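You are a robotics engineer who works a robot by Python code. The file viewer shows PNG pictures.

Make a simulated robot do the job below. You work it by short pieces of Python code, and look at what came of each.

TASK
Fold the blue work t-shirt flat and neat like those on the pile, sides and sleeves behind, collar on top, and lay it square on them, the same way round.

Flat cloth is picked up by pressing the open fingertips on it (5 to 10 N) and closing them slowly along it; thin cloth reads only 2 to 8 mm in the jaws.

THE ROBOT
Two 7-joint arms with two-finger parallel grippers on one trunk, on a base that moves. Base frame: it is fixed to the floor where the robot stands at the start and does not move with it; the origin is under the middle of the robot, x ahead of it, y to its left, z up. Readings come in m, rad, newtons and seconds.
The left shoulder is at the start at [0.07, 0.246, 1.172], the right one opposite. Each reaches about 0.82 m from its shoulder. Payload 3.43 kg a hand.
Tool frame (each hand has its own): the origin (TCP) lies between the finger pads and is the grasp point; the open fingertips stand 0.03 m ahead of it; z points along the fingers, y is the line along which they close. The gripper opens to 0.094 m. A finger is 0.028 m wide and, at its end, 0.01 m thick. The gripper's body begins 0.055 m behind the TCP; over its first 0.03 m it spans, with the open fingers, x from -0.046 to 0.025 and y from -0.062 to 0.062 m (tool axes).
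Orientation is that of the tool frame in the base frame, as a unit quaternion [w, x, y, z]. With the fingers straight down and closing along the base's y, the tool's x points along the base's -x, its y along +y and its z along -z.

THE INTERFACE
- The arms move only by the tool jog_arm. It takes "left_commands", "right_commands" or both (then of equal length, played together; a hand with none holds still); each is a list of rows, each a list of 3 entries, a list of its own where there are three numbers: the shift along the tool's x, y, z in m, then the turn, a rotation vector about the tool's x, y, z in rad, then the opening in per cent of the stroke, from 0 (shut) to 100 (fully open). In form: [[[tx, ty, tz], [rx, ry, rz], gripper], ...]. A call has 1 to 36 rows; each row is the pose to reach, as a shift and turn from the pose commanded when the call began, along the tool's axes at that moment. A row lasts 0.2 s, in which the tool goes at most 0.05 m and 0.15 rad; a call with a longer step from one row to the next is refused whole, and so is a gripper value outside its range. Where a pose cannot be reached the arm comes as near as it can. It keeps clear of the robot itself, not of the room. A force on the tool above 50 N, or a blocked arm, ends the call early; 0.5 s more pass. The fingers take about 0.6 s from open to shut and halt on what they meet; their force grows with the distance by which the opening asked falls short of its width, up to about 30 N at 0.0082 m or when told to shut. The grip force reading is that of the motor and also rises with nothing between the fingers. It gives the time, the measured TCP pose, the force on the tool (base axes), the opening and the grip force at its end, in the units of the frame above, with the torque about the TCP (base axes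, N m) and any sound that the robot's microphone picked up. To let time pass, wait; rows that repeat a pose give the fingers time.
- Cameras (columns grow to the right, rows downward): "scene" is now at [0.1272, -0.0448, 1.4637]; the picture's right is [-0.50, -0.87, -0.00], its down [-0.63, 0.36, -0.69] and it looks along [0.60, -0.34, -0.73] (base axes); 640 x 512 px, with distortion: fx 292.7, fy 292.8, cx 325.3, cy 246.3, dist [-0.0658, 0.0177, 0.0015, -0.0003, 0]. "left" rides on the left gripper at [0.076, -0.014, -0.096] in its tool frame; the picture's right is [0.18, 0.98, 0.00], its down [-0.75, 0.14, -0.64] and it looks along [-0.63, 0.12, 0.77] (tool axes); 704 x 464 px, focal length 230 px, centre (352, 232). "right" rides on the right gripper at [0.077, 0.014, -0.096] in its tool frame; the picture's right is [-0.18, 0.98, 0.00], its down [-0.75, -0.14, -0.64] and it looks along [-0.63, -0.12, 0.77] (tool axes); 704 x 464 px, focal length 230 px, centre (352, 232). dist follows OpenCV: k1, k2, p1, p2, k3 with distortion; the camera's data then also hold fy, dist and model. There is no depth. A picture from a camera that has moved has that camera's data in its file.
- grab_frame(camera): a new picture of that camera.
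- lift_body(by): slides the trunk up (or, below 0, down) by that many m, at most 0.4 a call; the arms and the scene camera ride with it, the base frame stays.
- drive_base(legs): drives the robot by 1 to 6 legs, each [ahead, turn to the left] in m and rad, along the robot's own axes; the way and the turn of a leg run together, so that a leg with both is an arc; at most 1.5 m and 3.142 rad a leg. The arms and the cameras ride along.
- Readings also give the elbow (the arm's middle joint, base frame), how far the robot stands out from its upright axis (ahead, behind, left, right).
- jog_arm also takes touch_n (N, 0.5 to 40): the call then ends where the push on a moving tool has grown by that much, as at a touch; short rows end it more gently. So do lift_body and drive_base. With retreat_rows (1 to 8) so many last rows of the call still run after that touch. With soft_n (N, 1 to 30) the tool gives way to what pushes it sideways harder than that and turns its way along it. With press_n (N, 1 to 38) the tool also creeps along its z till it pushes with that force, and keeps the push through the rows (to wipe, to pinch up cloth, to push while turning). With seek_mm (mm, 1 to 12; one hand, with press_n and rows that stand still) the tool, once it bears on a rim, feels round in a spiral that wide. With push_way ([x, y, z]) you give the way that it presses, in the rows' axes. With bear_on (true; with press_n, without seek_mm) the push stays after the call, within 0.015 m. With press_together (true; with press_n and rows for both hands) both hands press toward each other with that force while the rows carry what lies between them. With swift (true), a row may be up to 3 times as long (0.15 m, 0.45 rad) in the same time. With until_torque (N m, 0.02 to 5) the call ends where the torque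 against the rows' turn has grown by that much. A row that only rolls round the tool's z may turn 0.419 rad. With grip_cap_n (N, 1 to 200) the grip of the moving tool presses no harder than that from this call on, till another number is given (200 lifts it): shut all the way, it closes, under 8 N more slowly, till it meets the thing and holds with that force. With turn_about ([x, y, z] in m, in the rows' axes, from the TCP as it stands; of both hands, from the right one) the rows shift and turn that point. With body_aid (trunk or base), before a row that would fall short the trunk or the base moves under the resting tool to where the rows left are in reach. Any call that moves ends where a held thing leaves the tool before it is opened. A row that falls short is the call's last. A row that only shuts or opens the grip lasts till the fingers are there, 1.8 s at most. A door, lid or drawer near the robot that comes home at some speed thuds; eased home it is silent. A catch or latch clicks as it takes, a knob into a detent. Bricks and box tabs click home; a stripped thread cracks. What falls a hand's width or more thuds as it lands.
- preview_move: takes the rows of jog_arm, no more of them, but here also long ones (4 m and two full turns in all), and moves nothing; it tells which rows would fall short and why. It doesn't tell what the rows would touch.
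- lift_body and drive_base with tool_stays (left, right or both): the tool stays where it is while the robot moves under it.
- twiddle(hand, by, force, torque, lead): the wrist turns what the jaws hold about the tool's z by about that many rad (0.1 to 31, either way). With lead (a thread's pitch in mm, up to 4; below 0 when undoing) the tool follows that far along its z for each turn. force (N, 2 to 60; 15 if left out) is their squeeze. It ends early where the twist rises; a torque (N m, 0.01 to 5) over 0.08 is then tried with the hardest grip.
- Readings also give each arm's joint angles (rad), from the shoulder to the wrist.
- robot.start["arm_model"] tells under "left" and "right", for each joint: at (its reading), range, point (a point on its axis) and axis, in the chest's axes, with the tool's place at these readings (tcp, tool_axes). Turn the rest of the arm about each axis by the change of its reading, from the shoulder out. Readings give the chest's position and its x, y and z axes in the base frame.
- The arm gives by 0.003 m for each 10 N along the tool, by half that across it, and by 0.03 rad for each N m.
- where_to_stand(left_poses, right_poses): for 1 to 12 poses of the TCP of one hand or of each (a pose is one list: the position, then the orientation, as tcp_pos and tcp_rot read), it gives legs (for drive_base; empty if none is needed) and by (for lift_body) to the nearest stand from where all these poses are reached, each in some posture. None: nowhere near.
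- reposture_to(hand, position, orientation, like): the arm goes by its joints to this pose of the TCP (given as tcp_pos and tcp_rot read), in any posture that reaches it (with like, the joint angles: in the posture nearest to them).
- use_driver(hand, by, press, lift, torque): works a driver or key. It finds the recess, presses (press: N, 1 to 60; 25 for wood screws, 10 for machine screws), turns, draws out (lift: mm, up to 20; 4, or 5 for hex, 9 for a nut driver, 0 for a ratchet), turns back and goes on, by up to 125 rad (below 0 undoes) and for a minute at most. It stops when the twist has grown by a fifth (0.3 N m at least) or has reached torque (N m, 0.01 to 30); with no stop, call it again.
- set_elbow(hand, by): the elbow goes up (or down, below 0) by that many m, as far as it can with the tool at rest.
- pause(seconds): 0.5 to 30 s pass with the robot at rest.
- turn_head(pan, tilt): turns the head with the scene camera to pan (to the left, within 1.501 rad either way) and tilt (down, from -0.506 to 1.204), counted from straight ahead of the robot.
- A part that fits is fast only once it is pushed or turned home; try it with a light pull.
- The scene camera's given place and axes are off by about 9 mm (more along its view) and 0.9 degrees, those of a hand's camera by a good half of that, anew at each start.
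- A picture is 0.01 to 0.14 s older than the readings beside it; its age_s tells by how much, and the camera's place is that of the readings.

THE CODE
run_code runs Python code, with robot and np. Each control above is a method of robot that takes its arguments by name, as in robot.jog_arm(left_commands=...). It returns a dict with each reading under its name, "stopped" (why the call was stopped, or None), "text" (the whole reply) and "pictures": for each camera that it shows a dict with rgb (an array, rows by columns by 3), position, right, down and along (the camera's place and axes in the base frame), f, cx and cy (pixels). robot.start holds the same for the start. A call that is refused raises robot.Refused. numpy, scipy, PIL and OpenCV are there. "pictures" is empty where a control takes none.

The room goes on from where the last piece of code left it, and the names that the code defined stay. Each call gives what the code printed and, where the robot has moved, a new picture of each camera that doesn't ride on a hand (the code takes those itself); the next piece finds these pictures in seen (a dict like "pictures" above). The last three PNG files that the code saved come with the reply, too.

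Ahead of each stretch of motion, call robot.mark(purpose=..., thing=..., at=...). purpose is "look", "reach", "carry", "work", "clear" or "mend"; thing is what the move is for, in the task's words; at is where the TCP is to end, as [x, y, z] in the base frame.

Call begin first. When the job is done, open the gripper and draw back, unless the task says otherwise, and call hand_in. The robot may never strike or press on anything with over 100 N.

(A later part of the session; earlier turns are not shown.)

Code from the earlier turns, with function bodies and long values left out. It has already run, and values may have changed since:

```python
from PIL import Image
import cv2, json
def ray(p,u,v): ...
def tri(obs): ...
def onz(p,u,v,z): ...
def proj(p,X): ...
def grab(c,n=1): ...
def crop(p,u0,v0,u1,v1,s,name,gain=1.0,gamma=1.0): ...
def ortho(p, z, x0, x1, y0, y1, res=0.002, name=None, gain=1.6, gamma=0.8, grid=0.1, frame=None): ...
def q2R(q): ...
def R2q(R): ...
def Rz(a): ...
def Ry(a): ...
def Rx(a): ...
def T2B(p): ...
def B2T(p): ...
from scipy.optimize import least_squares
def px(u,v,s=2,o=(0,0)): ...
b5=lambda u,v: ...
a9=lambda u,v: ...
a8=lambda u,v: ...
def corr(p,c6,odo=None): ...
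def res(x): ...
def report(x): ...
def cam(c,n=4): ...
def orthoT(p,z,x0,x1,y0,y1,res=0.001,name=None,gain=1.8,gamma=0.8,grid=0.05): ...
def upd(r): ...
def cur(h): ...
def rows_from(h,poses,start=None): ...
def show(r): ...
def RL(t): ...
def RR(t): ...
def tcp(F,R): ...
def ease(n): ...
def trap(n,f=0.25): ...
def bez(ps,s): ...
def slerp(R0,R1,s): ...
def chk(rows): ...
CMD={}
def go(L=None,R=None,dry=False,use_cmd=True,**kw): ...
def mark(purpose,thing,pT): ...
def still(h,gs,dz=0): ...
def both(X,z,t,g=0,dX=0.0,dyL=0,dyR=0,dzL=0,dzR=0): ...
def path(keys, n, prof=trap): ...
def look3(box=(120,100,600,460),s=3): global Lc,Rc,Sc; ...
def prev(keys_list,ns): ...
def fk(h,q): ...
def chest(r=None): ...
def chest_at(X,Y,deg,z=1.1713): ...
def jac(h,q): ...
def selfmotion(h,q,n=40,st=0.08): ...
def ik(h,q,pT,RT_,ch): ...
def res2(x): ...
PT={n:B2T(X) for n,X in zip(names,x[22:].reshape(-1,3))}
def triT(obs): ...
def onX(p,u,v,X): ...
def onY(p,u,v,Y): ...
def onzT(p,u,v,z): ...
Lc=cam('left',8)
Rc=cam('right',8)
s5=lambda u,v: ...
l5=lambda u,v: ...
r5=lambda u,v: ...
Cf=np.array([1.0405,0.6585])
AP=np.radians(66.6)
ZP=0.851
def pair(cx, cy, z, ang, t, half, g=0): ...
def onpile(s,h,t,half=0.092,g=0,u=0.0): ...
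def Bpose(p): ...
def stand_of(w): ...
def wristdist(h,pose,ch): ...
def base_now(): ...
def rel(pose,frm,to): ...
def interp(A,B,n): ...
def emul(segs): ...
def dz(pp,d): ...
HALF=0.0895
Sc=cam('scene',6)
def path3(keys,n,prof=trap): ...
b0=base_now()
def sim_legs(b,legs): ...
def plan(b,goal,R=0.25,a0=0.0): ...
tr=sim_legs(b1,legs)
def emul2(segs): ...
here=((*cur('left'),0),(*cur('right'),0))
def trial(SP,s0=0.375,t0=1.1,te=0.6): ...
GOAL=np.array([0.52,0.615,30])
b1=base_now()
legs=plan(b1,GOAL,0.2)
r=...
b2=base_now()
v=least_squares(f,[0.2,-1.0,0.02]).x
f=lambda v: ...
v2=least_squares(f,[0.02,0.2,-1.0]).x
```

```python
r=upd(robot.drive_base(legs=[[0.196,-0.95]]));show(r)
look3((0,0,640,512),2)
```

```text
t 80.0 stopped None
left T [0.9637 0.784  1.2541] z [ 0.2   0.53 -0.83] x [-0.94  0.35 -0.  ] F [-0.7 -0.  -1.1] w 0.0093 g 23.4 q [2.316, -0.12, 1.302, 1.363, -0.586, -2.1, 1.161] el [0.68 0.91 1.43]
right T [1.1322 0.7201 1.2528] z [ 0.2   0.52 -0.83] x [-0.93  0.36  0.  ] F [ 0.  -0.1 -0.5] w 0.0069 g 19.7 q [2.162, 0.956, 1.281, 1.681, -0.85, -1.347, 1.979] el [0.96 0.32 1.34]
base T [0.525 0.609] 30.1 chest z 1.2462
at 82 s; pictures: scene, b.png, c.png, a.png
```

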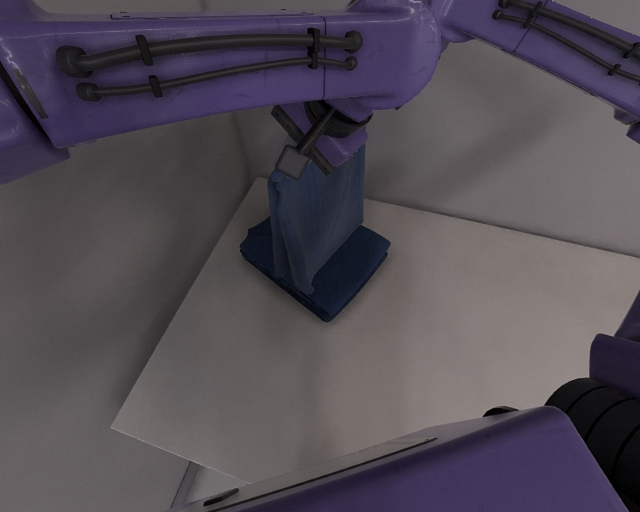

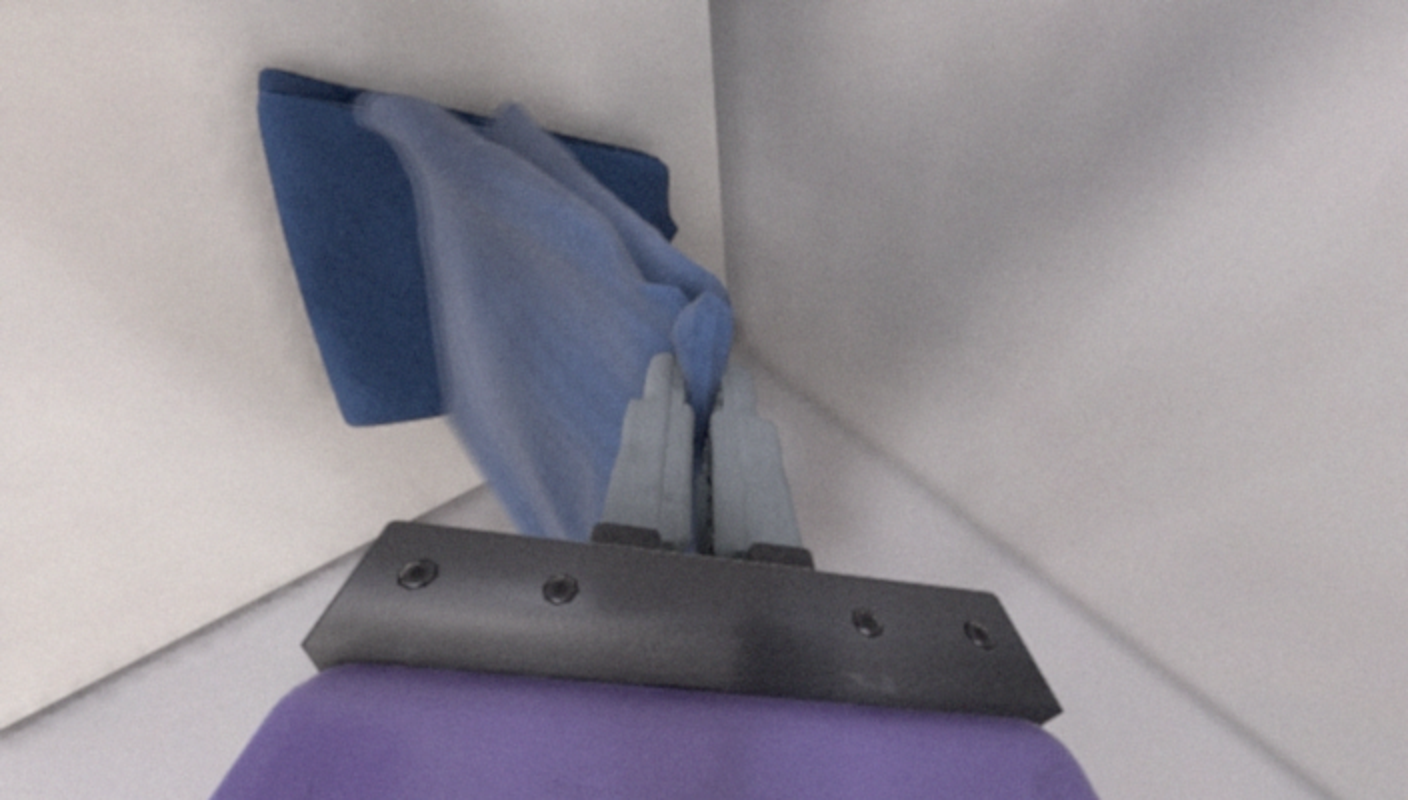

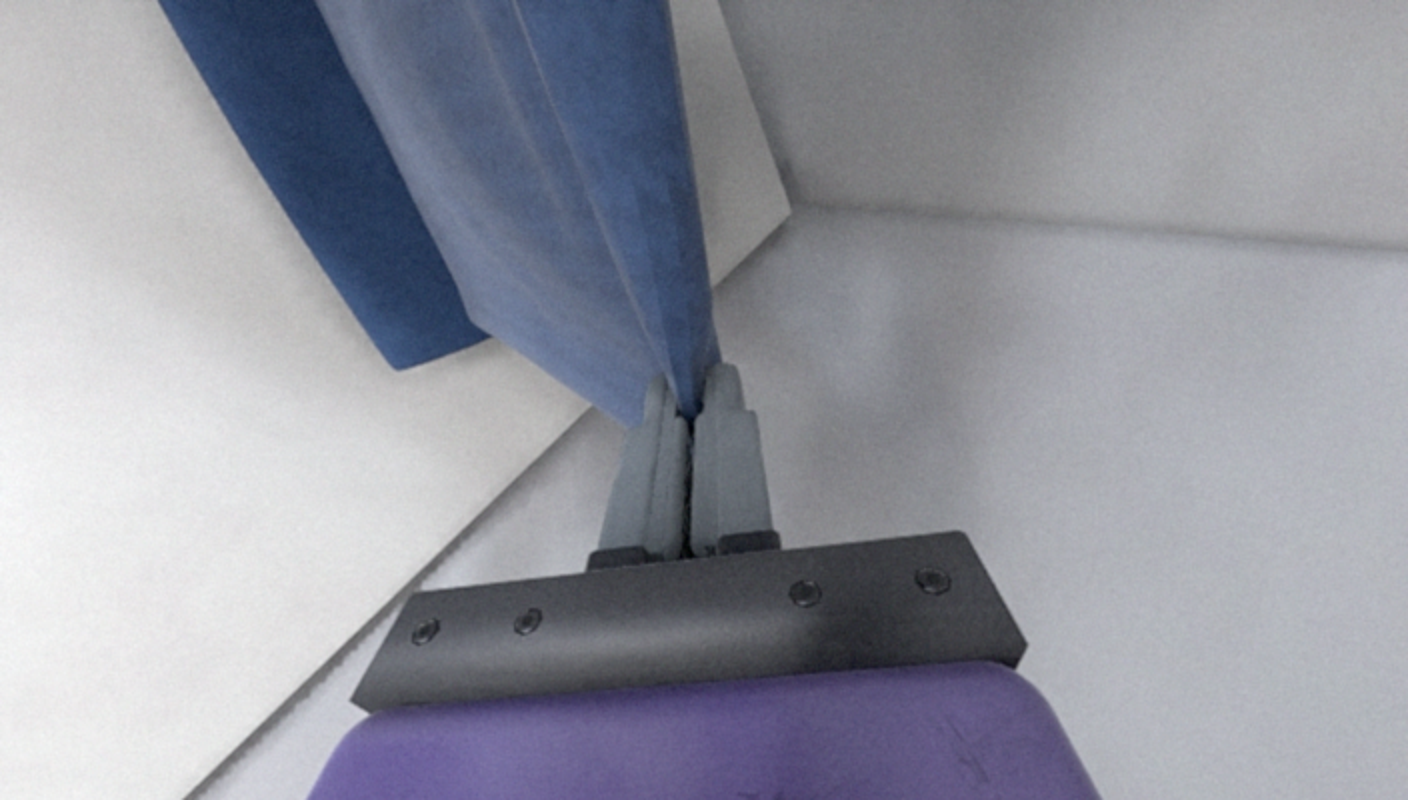

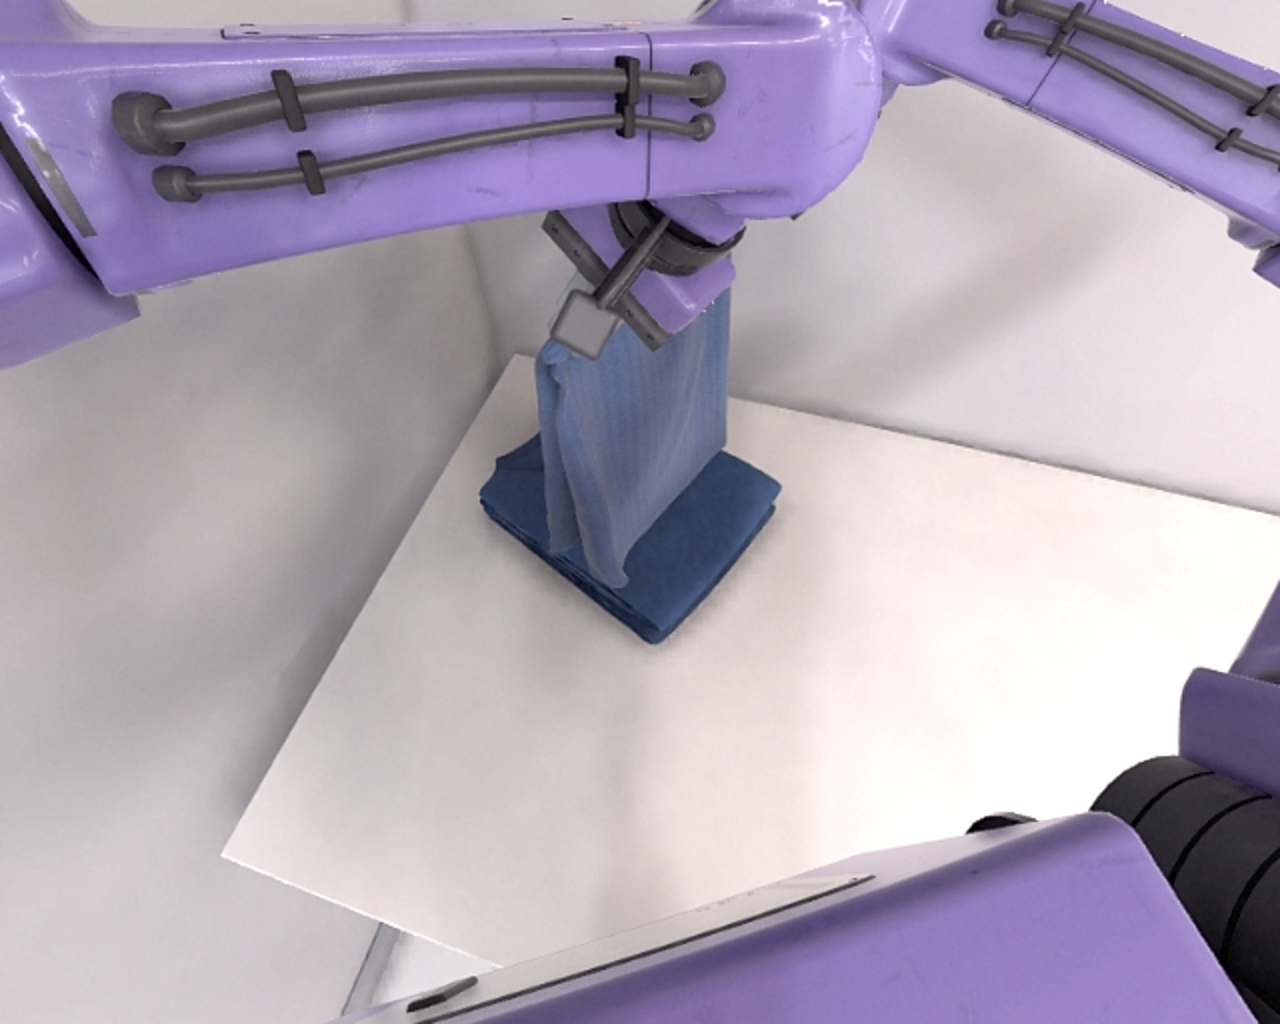

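```python
print('FF',triT([(Sc,*px(781,486)),(Lc,*px(349,425)),(Rc,*px(396,370))]),PT['pFF'].round(3))
print('FN',triT([(Sc,*px(662,630)),(Lc,*px(259,95))]),PT['pFN'].round(3))
print('CN',triT([(Sc,*px(480,493)),(Lc,*px(668,165))]),PT['pCN'].round(3))
print('neckN',triT([(Sc,*px(496,458)),(Lc,*px(677,229))]),PT['pneckN'].round(3))
print('botFN',triT([(Sc,*px(654,645)),(Lc,*px(262,70))]),PT['pbotFN'].round(3))
print('tFL',onzT(Sc,*px(515,354),0.8),onzT(Rc,*px(791,211),0.8),PT['tFL'].round(3),'tNL',onzT(Sc,*px(222,855),0.8),PT['tNL'].round(3))
def overlay(p,name,box,s,gain=2.0,extra=None):
    u0,v0,u1,v1=box
    a=np.clip(p['rgb'][v0:v1,u0:u1]/255.*gain,0,1)**0.8*255
    im=cv2.resize(a.astype(np.uint8),None,fx=s,fy=s,interpolation=cv2.INTER_CUBIC)
    pts=np.array([T2B(PT[n]) for n in['pFN','pCN','pneckN','pneckF','pCF','pFF']])
    uv=(proj(p,pts)-[u0,v0]+0.5)*s-0.5
    cv2.polylines(im,[uv.round().astype(np.int32)],True,(255,60,60),1,cv2.LINE_AA)
    Image.fromarray(im).save(name)
overlay(Sc,'a.png',(210,150,420,340),5,2.6);overlay(Lc,'b.png',(100,10,400,260),4,2.4)
```

```text
FF (array([1.16 , 0.605, 0.85 ]), [0.0007, 0.0002, 0.0005]) [1.161 0.604 0.853]
FN (array([0.92 , 0.712, 0.84 ]), [0.0006, 0.0006]) [0.92  0.713 0.848]
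CN (array([1.037, 0.998, 0.859]), [0.0007, 0.0007]) [1.042 1.004 0.852]
neckN (array([1.11 , 1.009, 0.84 ]), [0.0009, 0.0009]) [1.109 1.009 0.84 ]
botFN (array([0.913, 0.72 , 0.803]), [0.0004, 0.0004]) [0.912 0.721 0.808]
tFL [1.362 1.094 0.8  ] [1.361 1.094 0.8  ] [1.363 1.096 0.8  ] tNL [0.566 1.104 0.8  ] [0.565 1.095 0.799]
at 82 s; pictures: a.png, b.png
```

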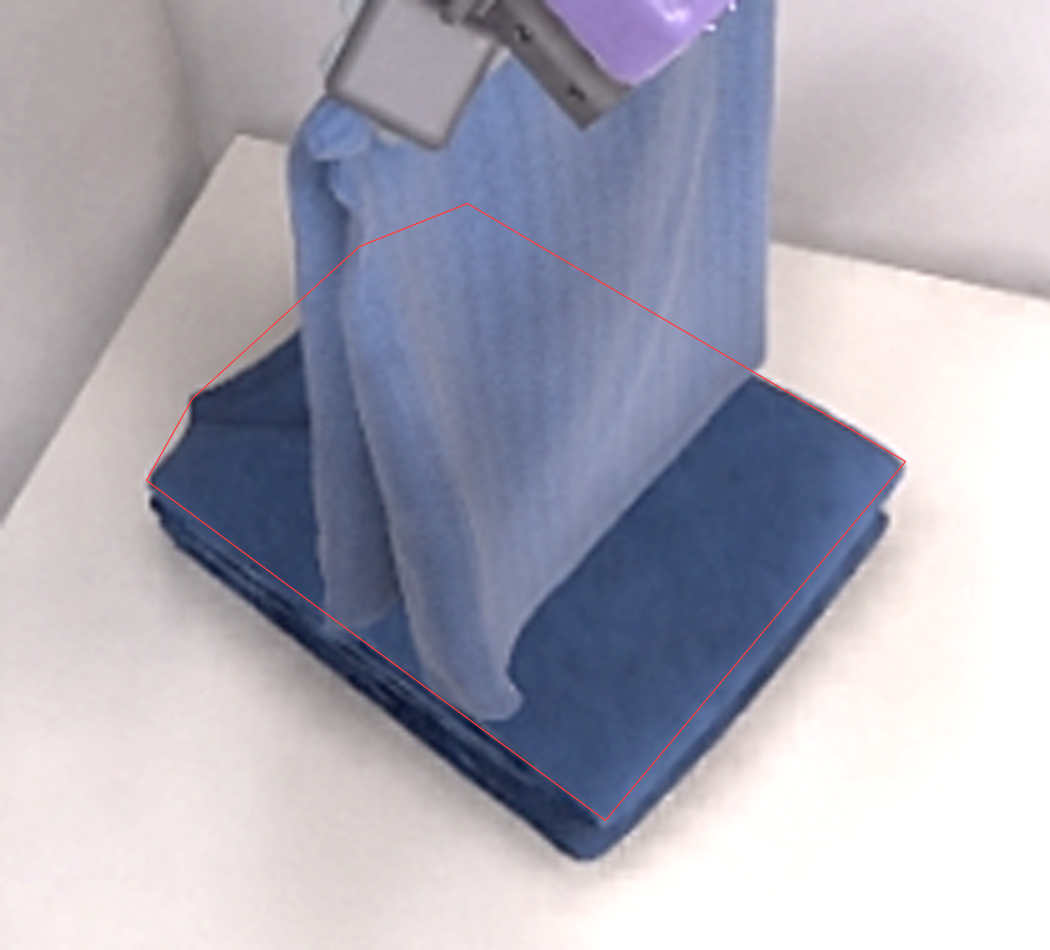

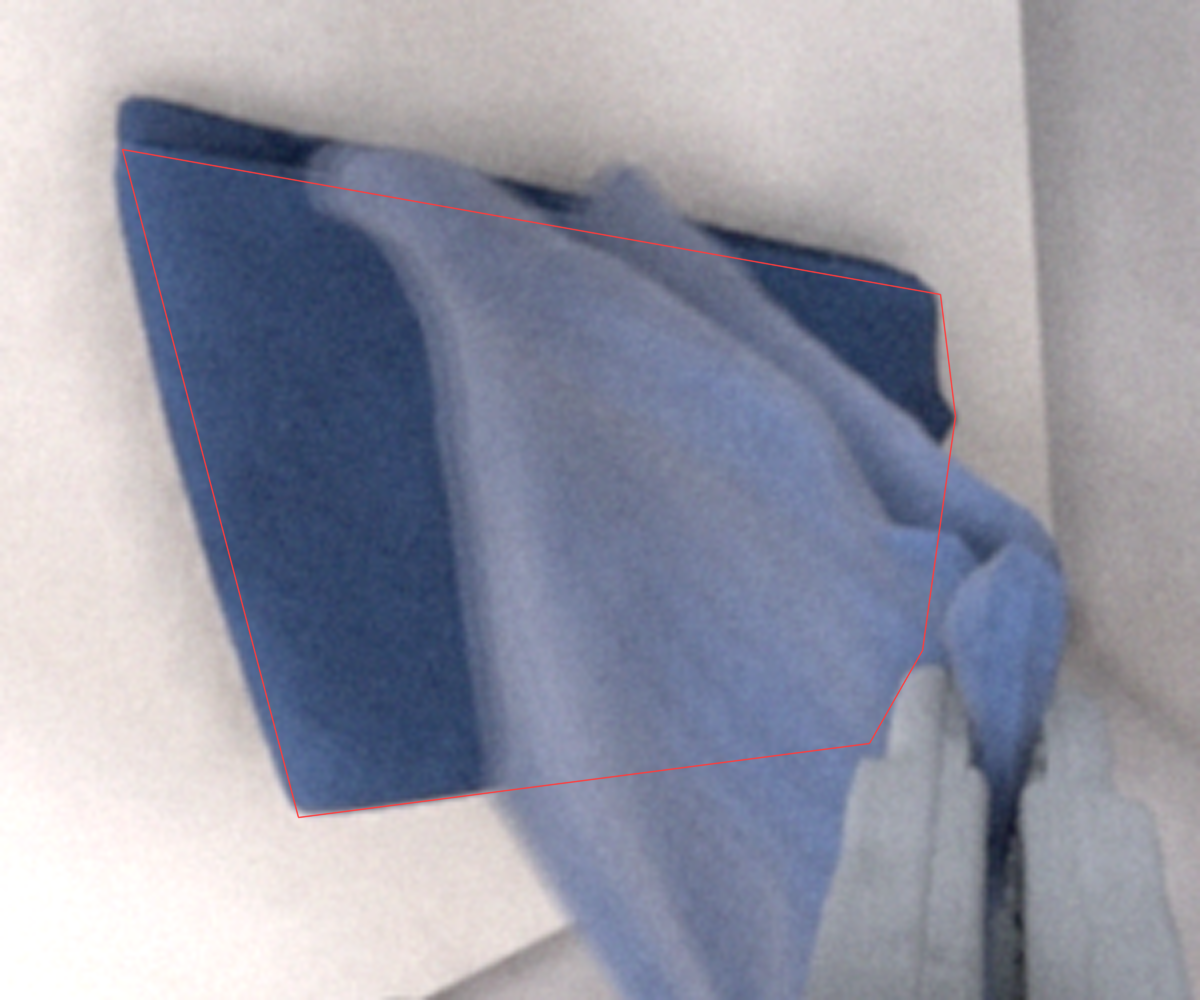

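```python
CMD['left']=cur('left');CMD['right']=cur('right')
def topath(S0,T0,n=14):
    tl,tr_=onpile(S0,0.345,T0,HALF+0.0005);L=[];Rr=[]
    for s in ease(n):
        for h,t,lst in(('left',tl,L),('right',tr_,Rr)):
            p0,R0=CMD[h];F0=p0+0.03*R0[:,2];F1=t[0]+0.03*t[1][:,2]
            R=slerp(R0,t[1],s);lst.append((tcp(bez([F0,F1+[-0.02,-0.05,0.02],F1],s),R),R,0))
    return L,Rr
for T0 in(0.9,1.0,1.1):
    L,Rr=topath(0.37,T0)
    lay=[onpile(k[0],k[1],k[2],HALF+0.0005) for k in path([[0.37,0.345,T0],[0.36,0.305,T0],[0.245,0.232,0.85],[0.145,0.137,0.72],[0.022,0.022,0.6]],18)]+[onpile(-0.015,0.05,0.5,HALF),onpile(-0.02,0.12,0.3,HALF)]
    tx=robot.preview_move(left_commands=rows_from('left',L+[a for a,b in lay]),right_commands=rows_from('right',Rr+[b for a,b in lay]))['text'];print(T0,tx[:250],wristdist('right',Rr[-1],chest()))
    if 'every row' in tx and wristdist('right',Rr[-1],chest())<0.615: break
mark('carry','blue work t-shirt',Rr[-1][0])
r=go(L,Rr)
look3((0,0,640,512),2)
overlay(Sc,'a.png',(170,90,430,340),4,2.6)
```

```text
0.9 every row is in reach 0.6259928835872179
1.0 every row is in reach 0.6127604300516928
steps {'left_commands': (np.float64(0.0323), 0.043), 'right_commands': (np.float64(0.0312), 0.043)}
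t 85.6 stopped None
left T [1.0955 1.0104 1.212 ] z [ 0.33  0.77 -0.54] x [-0.92  0.4  -0.  ] F [-1.4  0.6 -1.8] w 0.0091 g 22.2 q [1.991, -0.03, 1.089, 1.018, -1.415, -1.751, 0.653] el [0.71 0.96 1.35]
right T [1.2611 0.9387 1.2123] z [ 0.34  0.77 -0.54] x [-0.92  0.4  -0.  ] F [0.9 0.3 0.8] w 0.0069 g 19.7 q [1.719, 0.22, 1.471, 0.625, -0.913, -0.796, 1.405] el [0.97 0.54 1.28]
base T [0.525 0.609] 30.1 chest z 1.2453
at 86 s; pictures: scene, b.png, c.png, a.png
```

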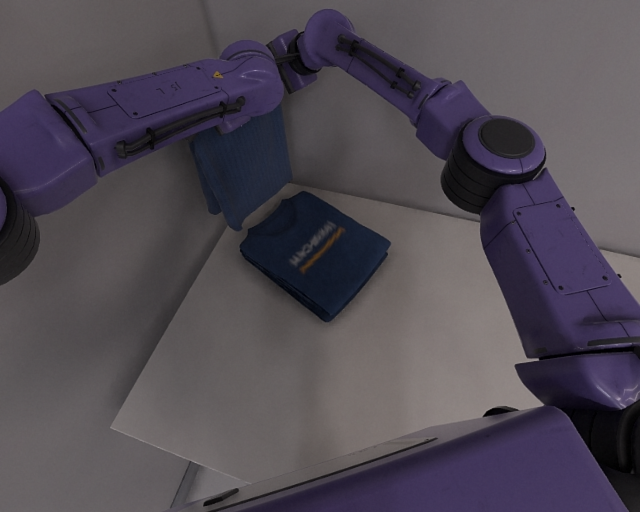

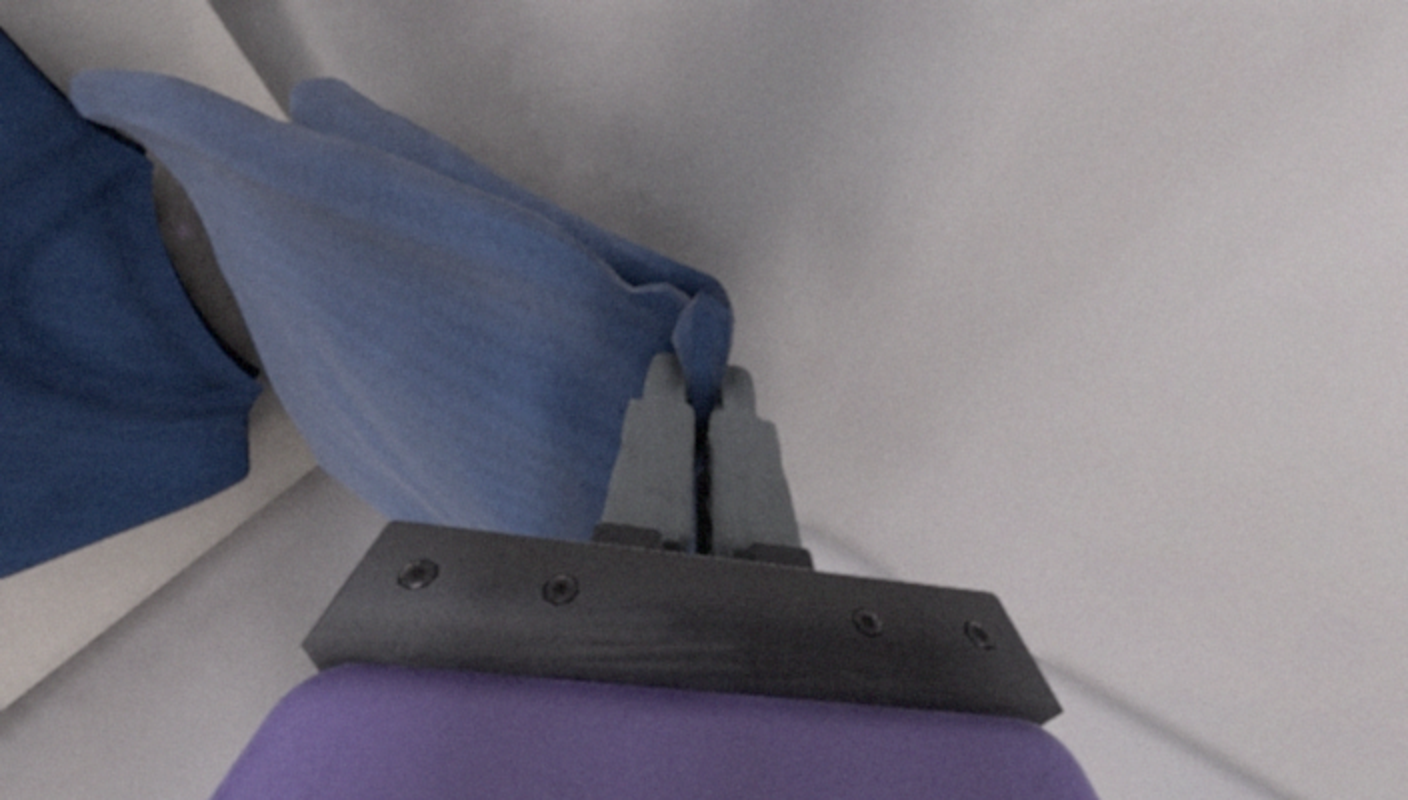

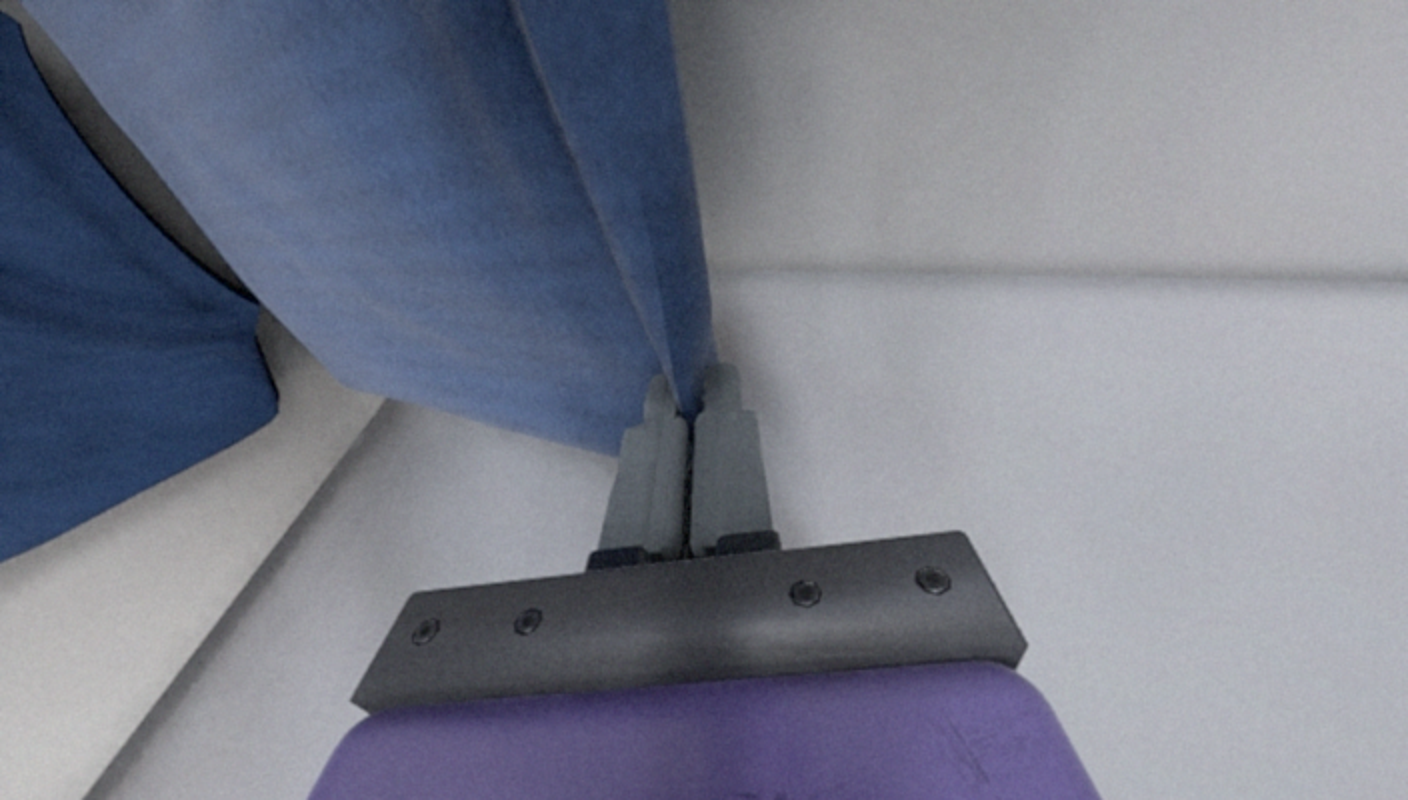

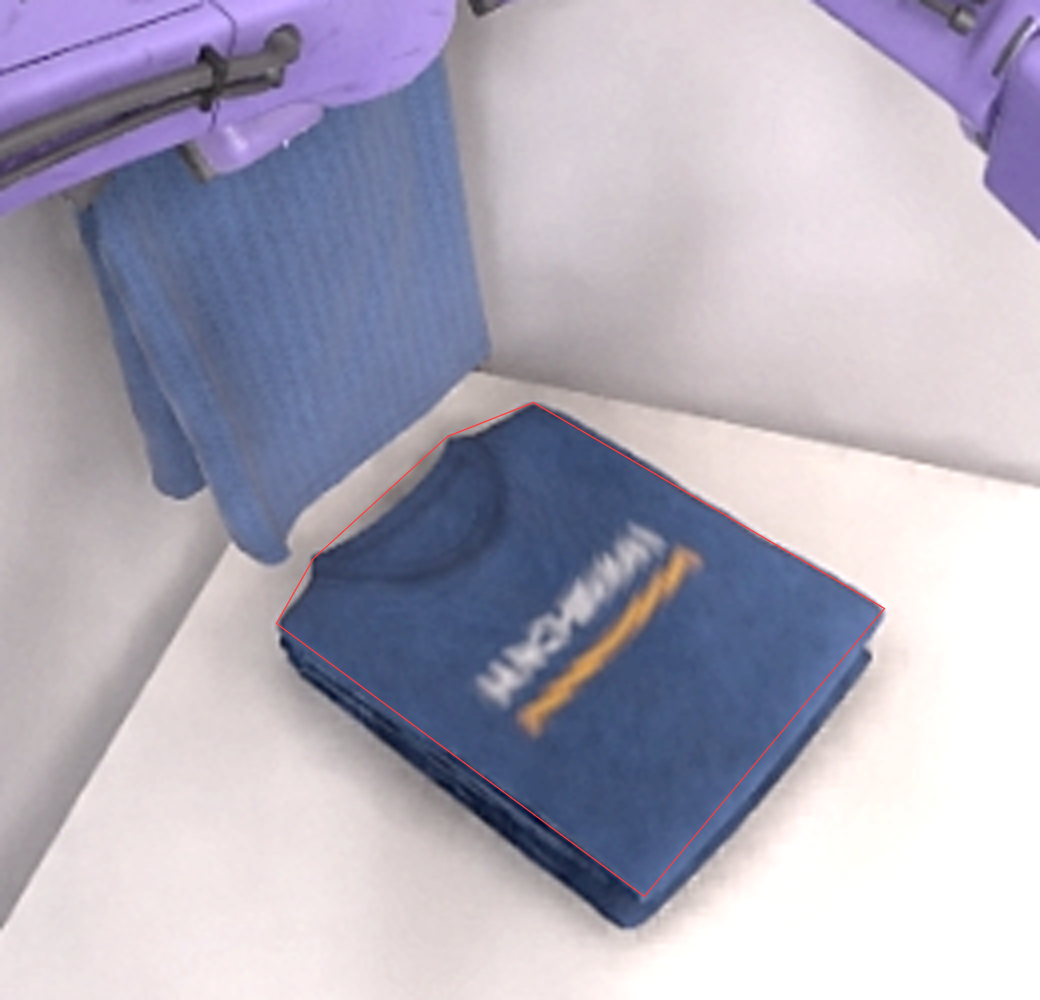

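```python
av=np.array([np.cos(AP),np.sin(AP)]);wv=np.array([av[1],-av[0]])
def su(p): p=np.array(p);return np.array([(p[:2]-Cf)@av,(p[:2]-Cf)@wv,p[2]-ZP]).round(3)
s4=lambda u,v:px(u,v,4,(170,90))
for nm,obs in dict(hemN=[(Sc,*s4(286,558)),(Lc,*px(72,97))],hemF=[(Sc,*s4(490,357)),(Lc,*px(320,466)),(Rc,*px(346,386))],shN=[(Sc,*s4(170,497)),(Lc,*px(305,80))]).items():
    X,e=triT(obs);print(nm,su(X),e)
for n in['pFN','pCN','pneckN','pneckF','pCF','pFF','pbarN','pbarF']: print(n,su(PT[n]))
```

```text
hemN [ 0.324 -0.11   0.041] [0.0014, 0.0014]
hemF [0.357 0.129 0.028] [0.0009, 0.0014, 0.0005]
shN [ 0.408 -0.13   0.063] [0.0006, 0.0006]
pFN [ 0.002 -0.133 -0.003]
pCN [ 0.318 -0.136  0.001]
pneckN [ 0.349 -0.076 -0.011]
pneckF [ 0.357  0.073 -0.013]
pCF [ 0.32   0.135 -0.001]
pFF [-0.002  0.133  0.002]
pbarN [ 0.135 -0.091  0.002]
pbarF [0.129 0.089 0.003]
at 86 s; pictures: none, as the robot has not moved
```

```python
ks=path([[0.37,0.345,1.0],[0.346,0.315,0.98],[0.30,0.283,0.93],[0.235,0.228,0.85],[0.14,0.137,0.72],[0.058,0.055,0.63],[0.032,0.031,0.6]],27)
PP=[onpile(k[0],k[1],k[2],HALF+0.0005) for k in ks]
mark('carry','blue work t-shirt',PP[-1][1][0])
r=go([a for a,b in PP],[b for a,b in PP])
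look3((0,0,640,512),2)
overlay(Sc,'a.png',(200,150,460,360),5,2.6);overlay(Lc,'b.png',(200,0,704,330),3,2.0);overlay(Rc,'c.png',(200,0,704,330),3,2.0)
```

```text
steps {'left_commands': (np.float64(0.0223), 0.023), 'right_commands': (np.float64(0.0223), 0.023)}
t 92.0 stopped None
left T [0.965  0.7079 0.906 ] z [ 0.23  0.52 -0.82] x [-0.92  0.4  -0.  ] F [-0.2  1.7  0.2] w 0.0089 g 22.1 q [1.381, -0.384, 1.162, 1.166, -1.442, -1.943, 1.381] el [0.75 0.87 1.19]
right T [1.1298 0.6358 0.9072] z [ 0.22  0.52 -0.83] x [-0.92  0.4  -0.  ] F [0.8 0.8 1.5] w 0.0068 g 19.5 q [1.656, 1.138, 0.937, 1.805, -1.607, -0.49, 1.784] el [0.96 0.28 1.24]
base T [0.525 0.609] 30.1 chest z 1.2466
at 92 s; pictures: scene, a.png, b.png, c.png
```

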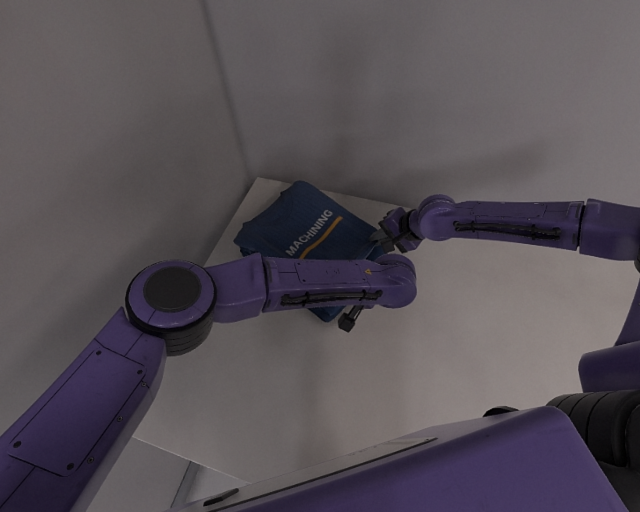

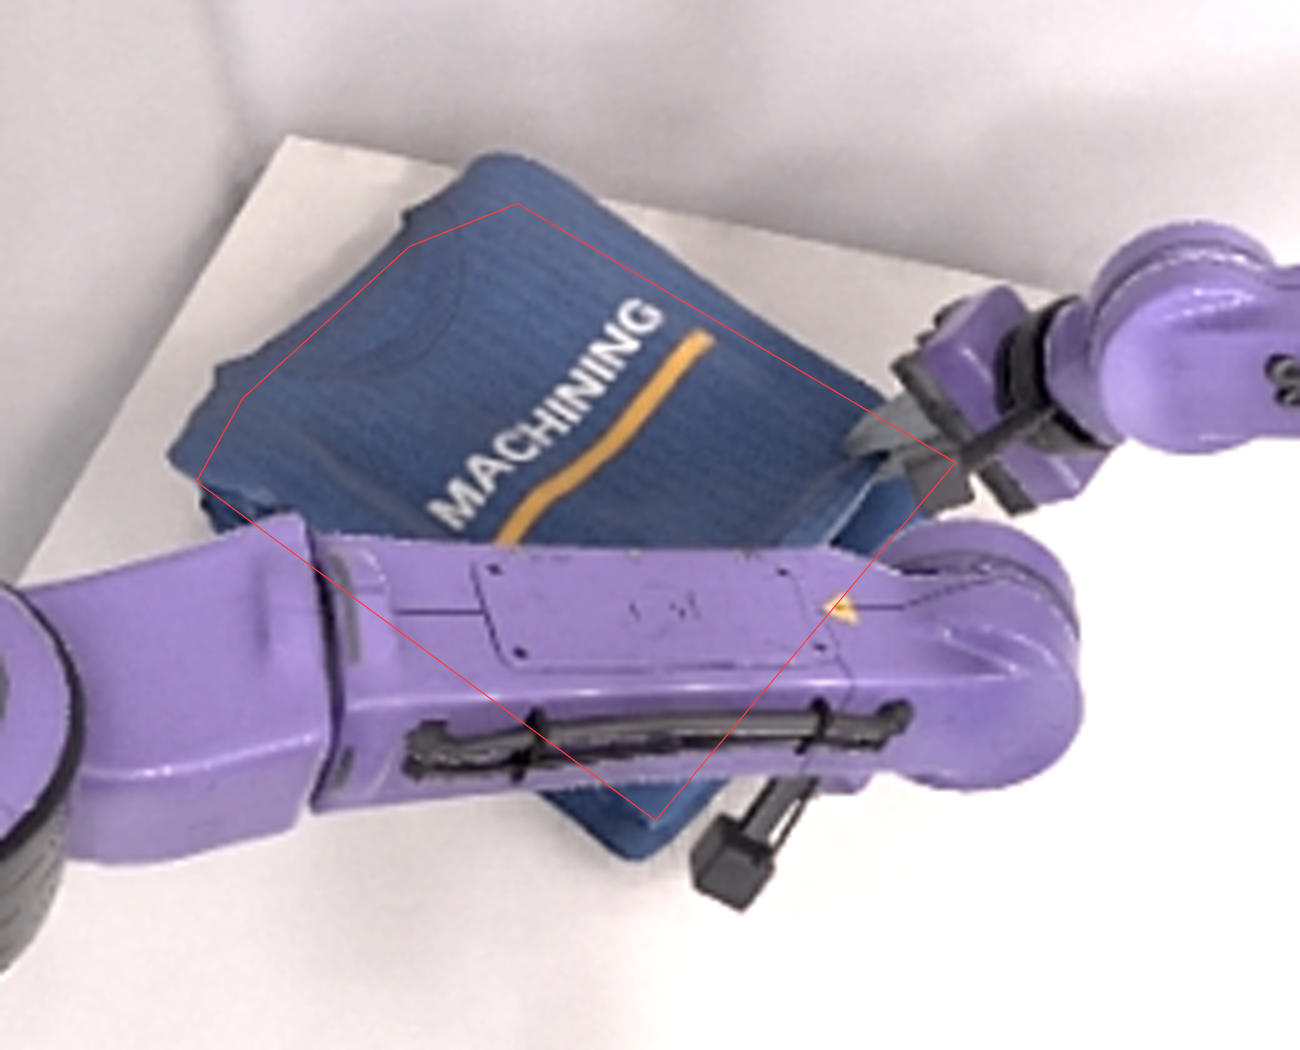

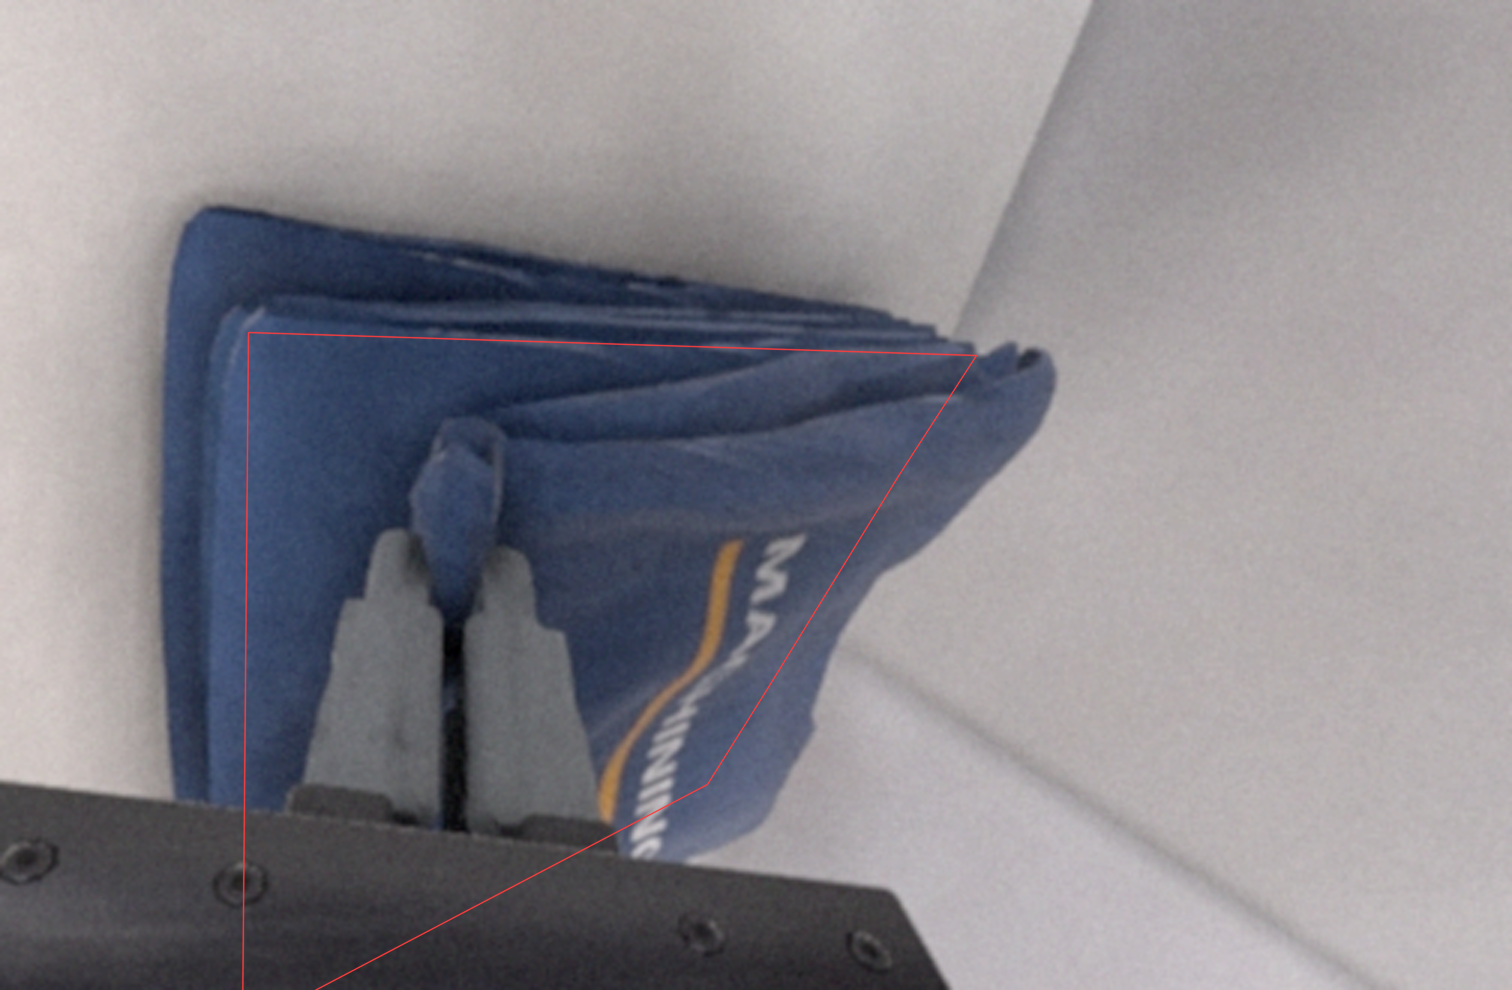

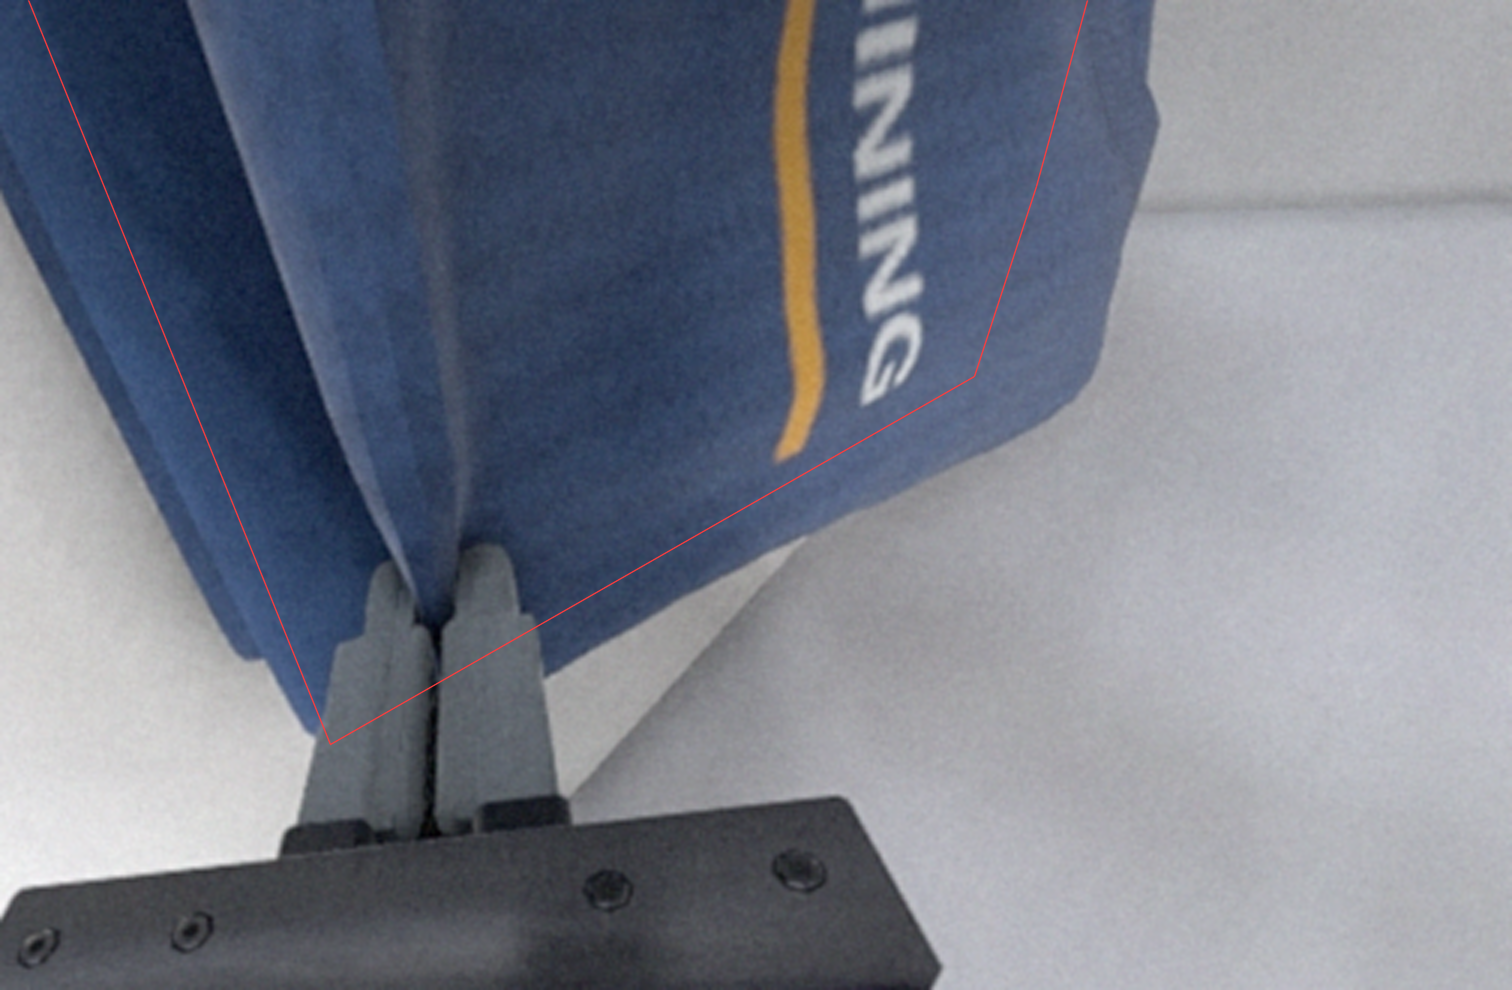

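```python
s5=lambda u,v:px(u,v,5,(200,150));h3=lambda u,v:px(u,v,3,(200,0))
M=dict(shN=[(Sc,*s5(168,458)),(Lc,*h3(1050,362))],
 neckN=[(Sc,*s5(215,366)),(Lc,*h3(880,575))],
 neckF=[(Sc,*s5(401,214)),(Lc,*h3(815,727)),(Rc,*h3(1160,125))],
 shF=[(Sc,*s5(490,153)),(Lc,*h3(762,826)),(Rc,*h3(1088,388))],
 barF=[(Sc,*s5(706,336)),(Rc,*h3(787,460))],
 M=[(Sc,*s5(440,516)),(Lc,*h3(785,540))])
for nm,obs in M.items():
    X,e=triT(obs);print(nm,su(X),e)
for h in('left','right'):
    p,R=cur(h);print(h,su(p+0.03*R[:,2]))
```

```text
shN [ 0.323 -0.143  0.025] [0.001, 0.001]
neckN [ 0.366 -0.049  0.001] [0.0255, 0.0255]
neckF [0.344 0.06  0.029] [0.0039, 0.0041, 0.0056]
shF [0.333 0.136 0.037] [0.0063, 0.0041, 0.0027]
barF [0.146 0.101 0.03 ] [0.0008, 0.0008]
M [ 0.184 -0.08   0.025] [0.0002, 0.0002]
left [ 0.032 -0.089  0.03 ]
right [0.032 0.091 0.031]
at 92 s; pictures: none, as the robot has not moved
```

```python
H2=HALF+0.0005
A=[onpile(0.026,0.024,0.62,H2),onpile(0.021,0.019,0.64,H2)]
seq=[(0.021,0.02,0.64,32),(0.015,0.022,0.62,32),(0.004,0.029,0.58,32),(-0.010,0.041,0.52,32),(-0.024,0.06,0.44,32),(-0.036,0.085,0.36,32),(-0.046,0.11,0.28,32),(-0.052,0.125,0.24,32)]
B=[onpile(s,h_,t,H2,g) for s,h_,t,g in seq]
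print(robot.preview_move(left_commands=rows_from('left',[a for a,b in A+B],CMD['left']),right_commands=rows_from('right',[b for a,b in A+B],CMD['right']))['text'])
```

```text
left hand would fall short: row 1, 2, 3, 4, 5 (row 1: the arm would meet the robot's body; short by 0.004 m and 0.0 rad; another posture of the arm reaches the last pose; with body_aid the robot looks for a place from which the rows are in reach)
at 92 s; pictures: scene
```

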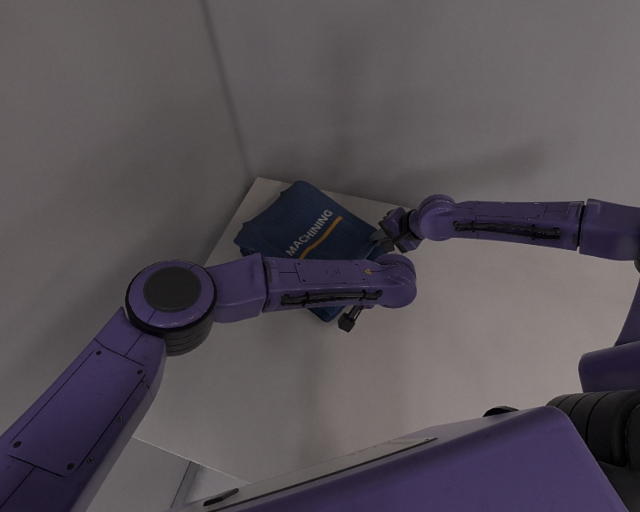

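```python
A=[onpile(0.026,0.024,0.565,H2),onpile(0.021,0.019,0.53,H2)]
seq=[(0.021,0.02,0.53,32,0),(0.015,0.022,0.5,32,0),(0.004,0.029,0.45,32,0),(-0.010,0.041,0.39,32,0),(-0.024,0.06,0.33,32,0.003),(-0.036,0.085,0.27,32,0.015),(-0.044,0.11,0.21,36,0.04),(-0.048,0.13,0.15,42,0.075),(-0.05,0.143,0.1,48,0.11),(-0.05,0.15,0.06,54,0.135),(-0.05,0.152,0.04,58,0.145)]
B=[]
for s,h_,t,g,e in seq:
    B.append((onpile(s+e*0.9,h_,t,H2,g,u=-e*1.15)[0],onpile(s-e*0.9,h_,t,H2,g,u=0)[1]))
tx=robot.preview_move(left_commands=rows_from('left',[a for a,b in A+B],CMD['left']),right_commands=rows_from('right',[b for a,b in A+B],CMD['right']))['text'];print(tx)
if 'every row' in tx:
    mark('carry','blue work t-shirt',A[-1][1][0])
    r=go([a for a,b in A],[b for a,b in A])
    mark('clear','blue work t-shirt',B[-1][1][0])
    r=go([a for a,b in B],[b for a,b in B])
    Lc=cam('left',6);Rc=cam('right',6);Sc=cam('scene',6)
    overlay(Sc,'a.png',(200,150,460,360),5,2.6);crop(Lc,0,0,704,400,2,'b.png',2,0.8);crop(Rc,0,0,704,400,2,'c.png',2,0.8)
```

```text
every row is in reach
steps {'left_commands': (np.float64(0.0082), 0.035), 'right_commands': (np.float64(0.0082), 0.035)}
t 92.8 stopped None
left T [0.9613 0.7008 0.897 ] z [ 0.2   0.47 -0.86] x [-0.92  0.4   0.  ] F [1.1 3.3 4.2] w 0.0092 g 22.5 q [1.36, -0.377, 1.176, 1.155, -1.443, -1.888, 1.34] el [0.75 0.87 1.18]
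right T [1.1263 0.6285 0.8983] z [ 0.2   0.47 -0.86] x [-0.92  0.4   0.  ] F [2.1 1.7 3.9] w 0.0072 g 19.9 q [1.663, 1.124, 0.918, 1.792, -1.573, -0.546, 1.789] el [0.96 0.29 1.24]
base T [0.525 0.609] 30.1 chest z 1.2467
steps {'left_commands': (np.float64(0.0538), 0.06), 'right_commands': (np.float64(0.0394), 0.06)}
Traceback (most recent call last):
  File "code52", line 12, in <module>
    r=go([a for a,b in B],[b for a,b in B])
  File "code13", line 25, in go
    r=upd(robot.jog_arm(**a,**kw))
          ~~~~~~~~~~~~~^^^^^^^^^^
Refused: row 8 steps farther than a row can; nothing moved
at 93 s; pictures: scene
```

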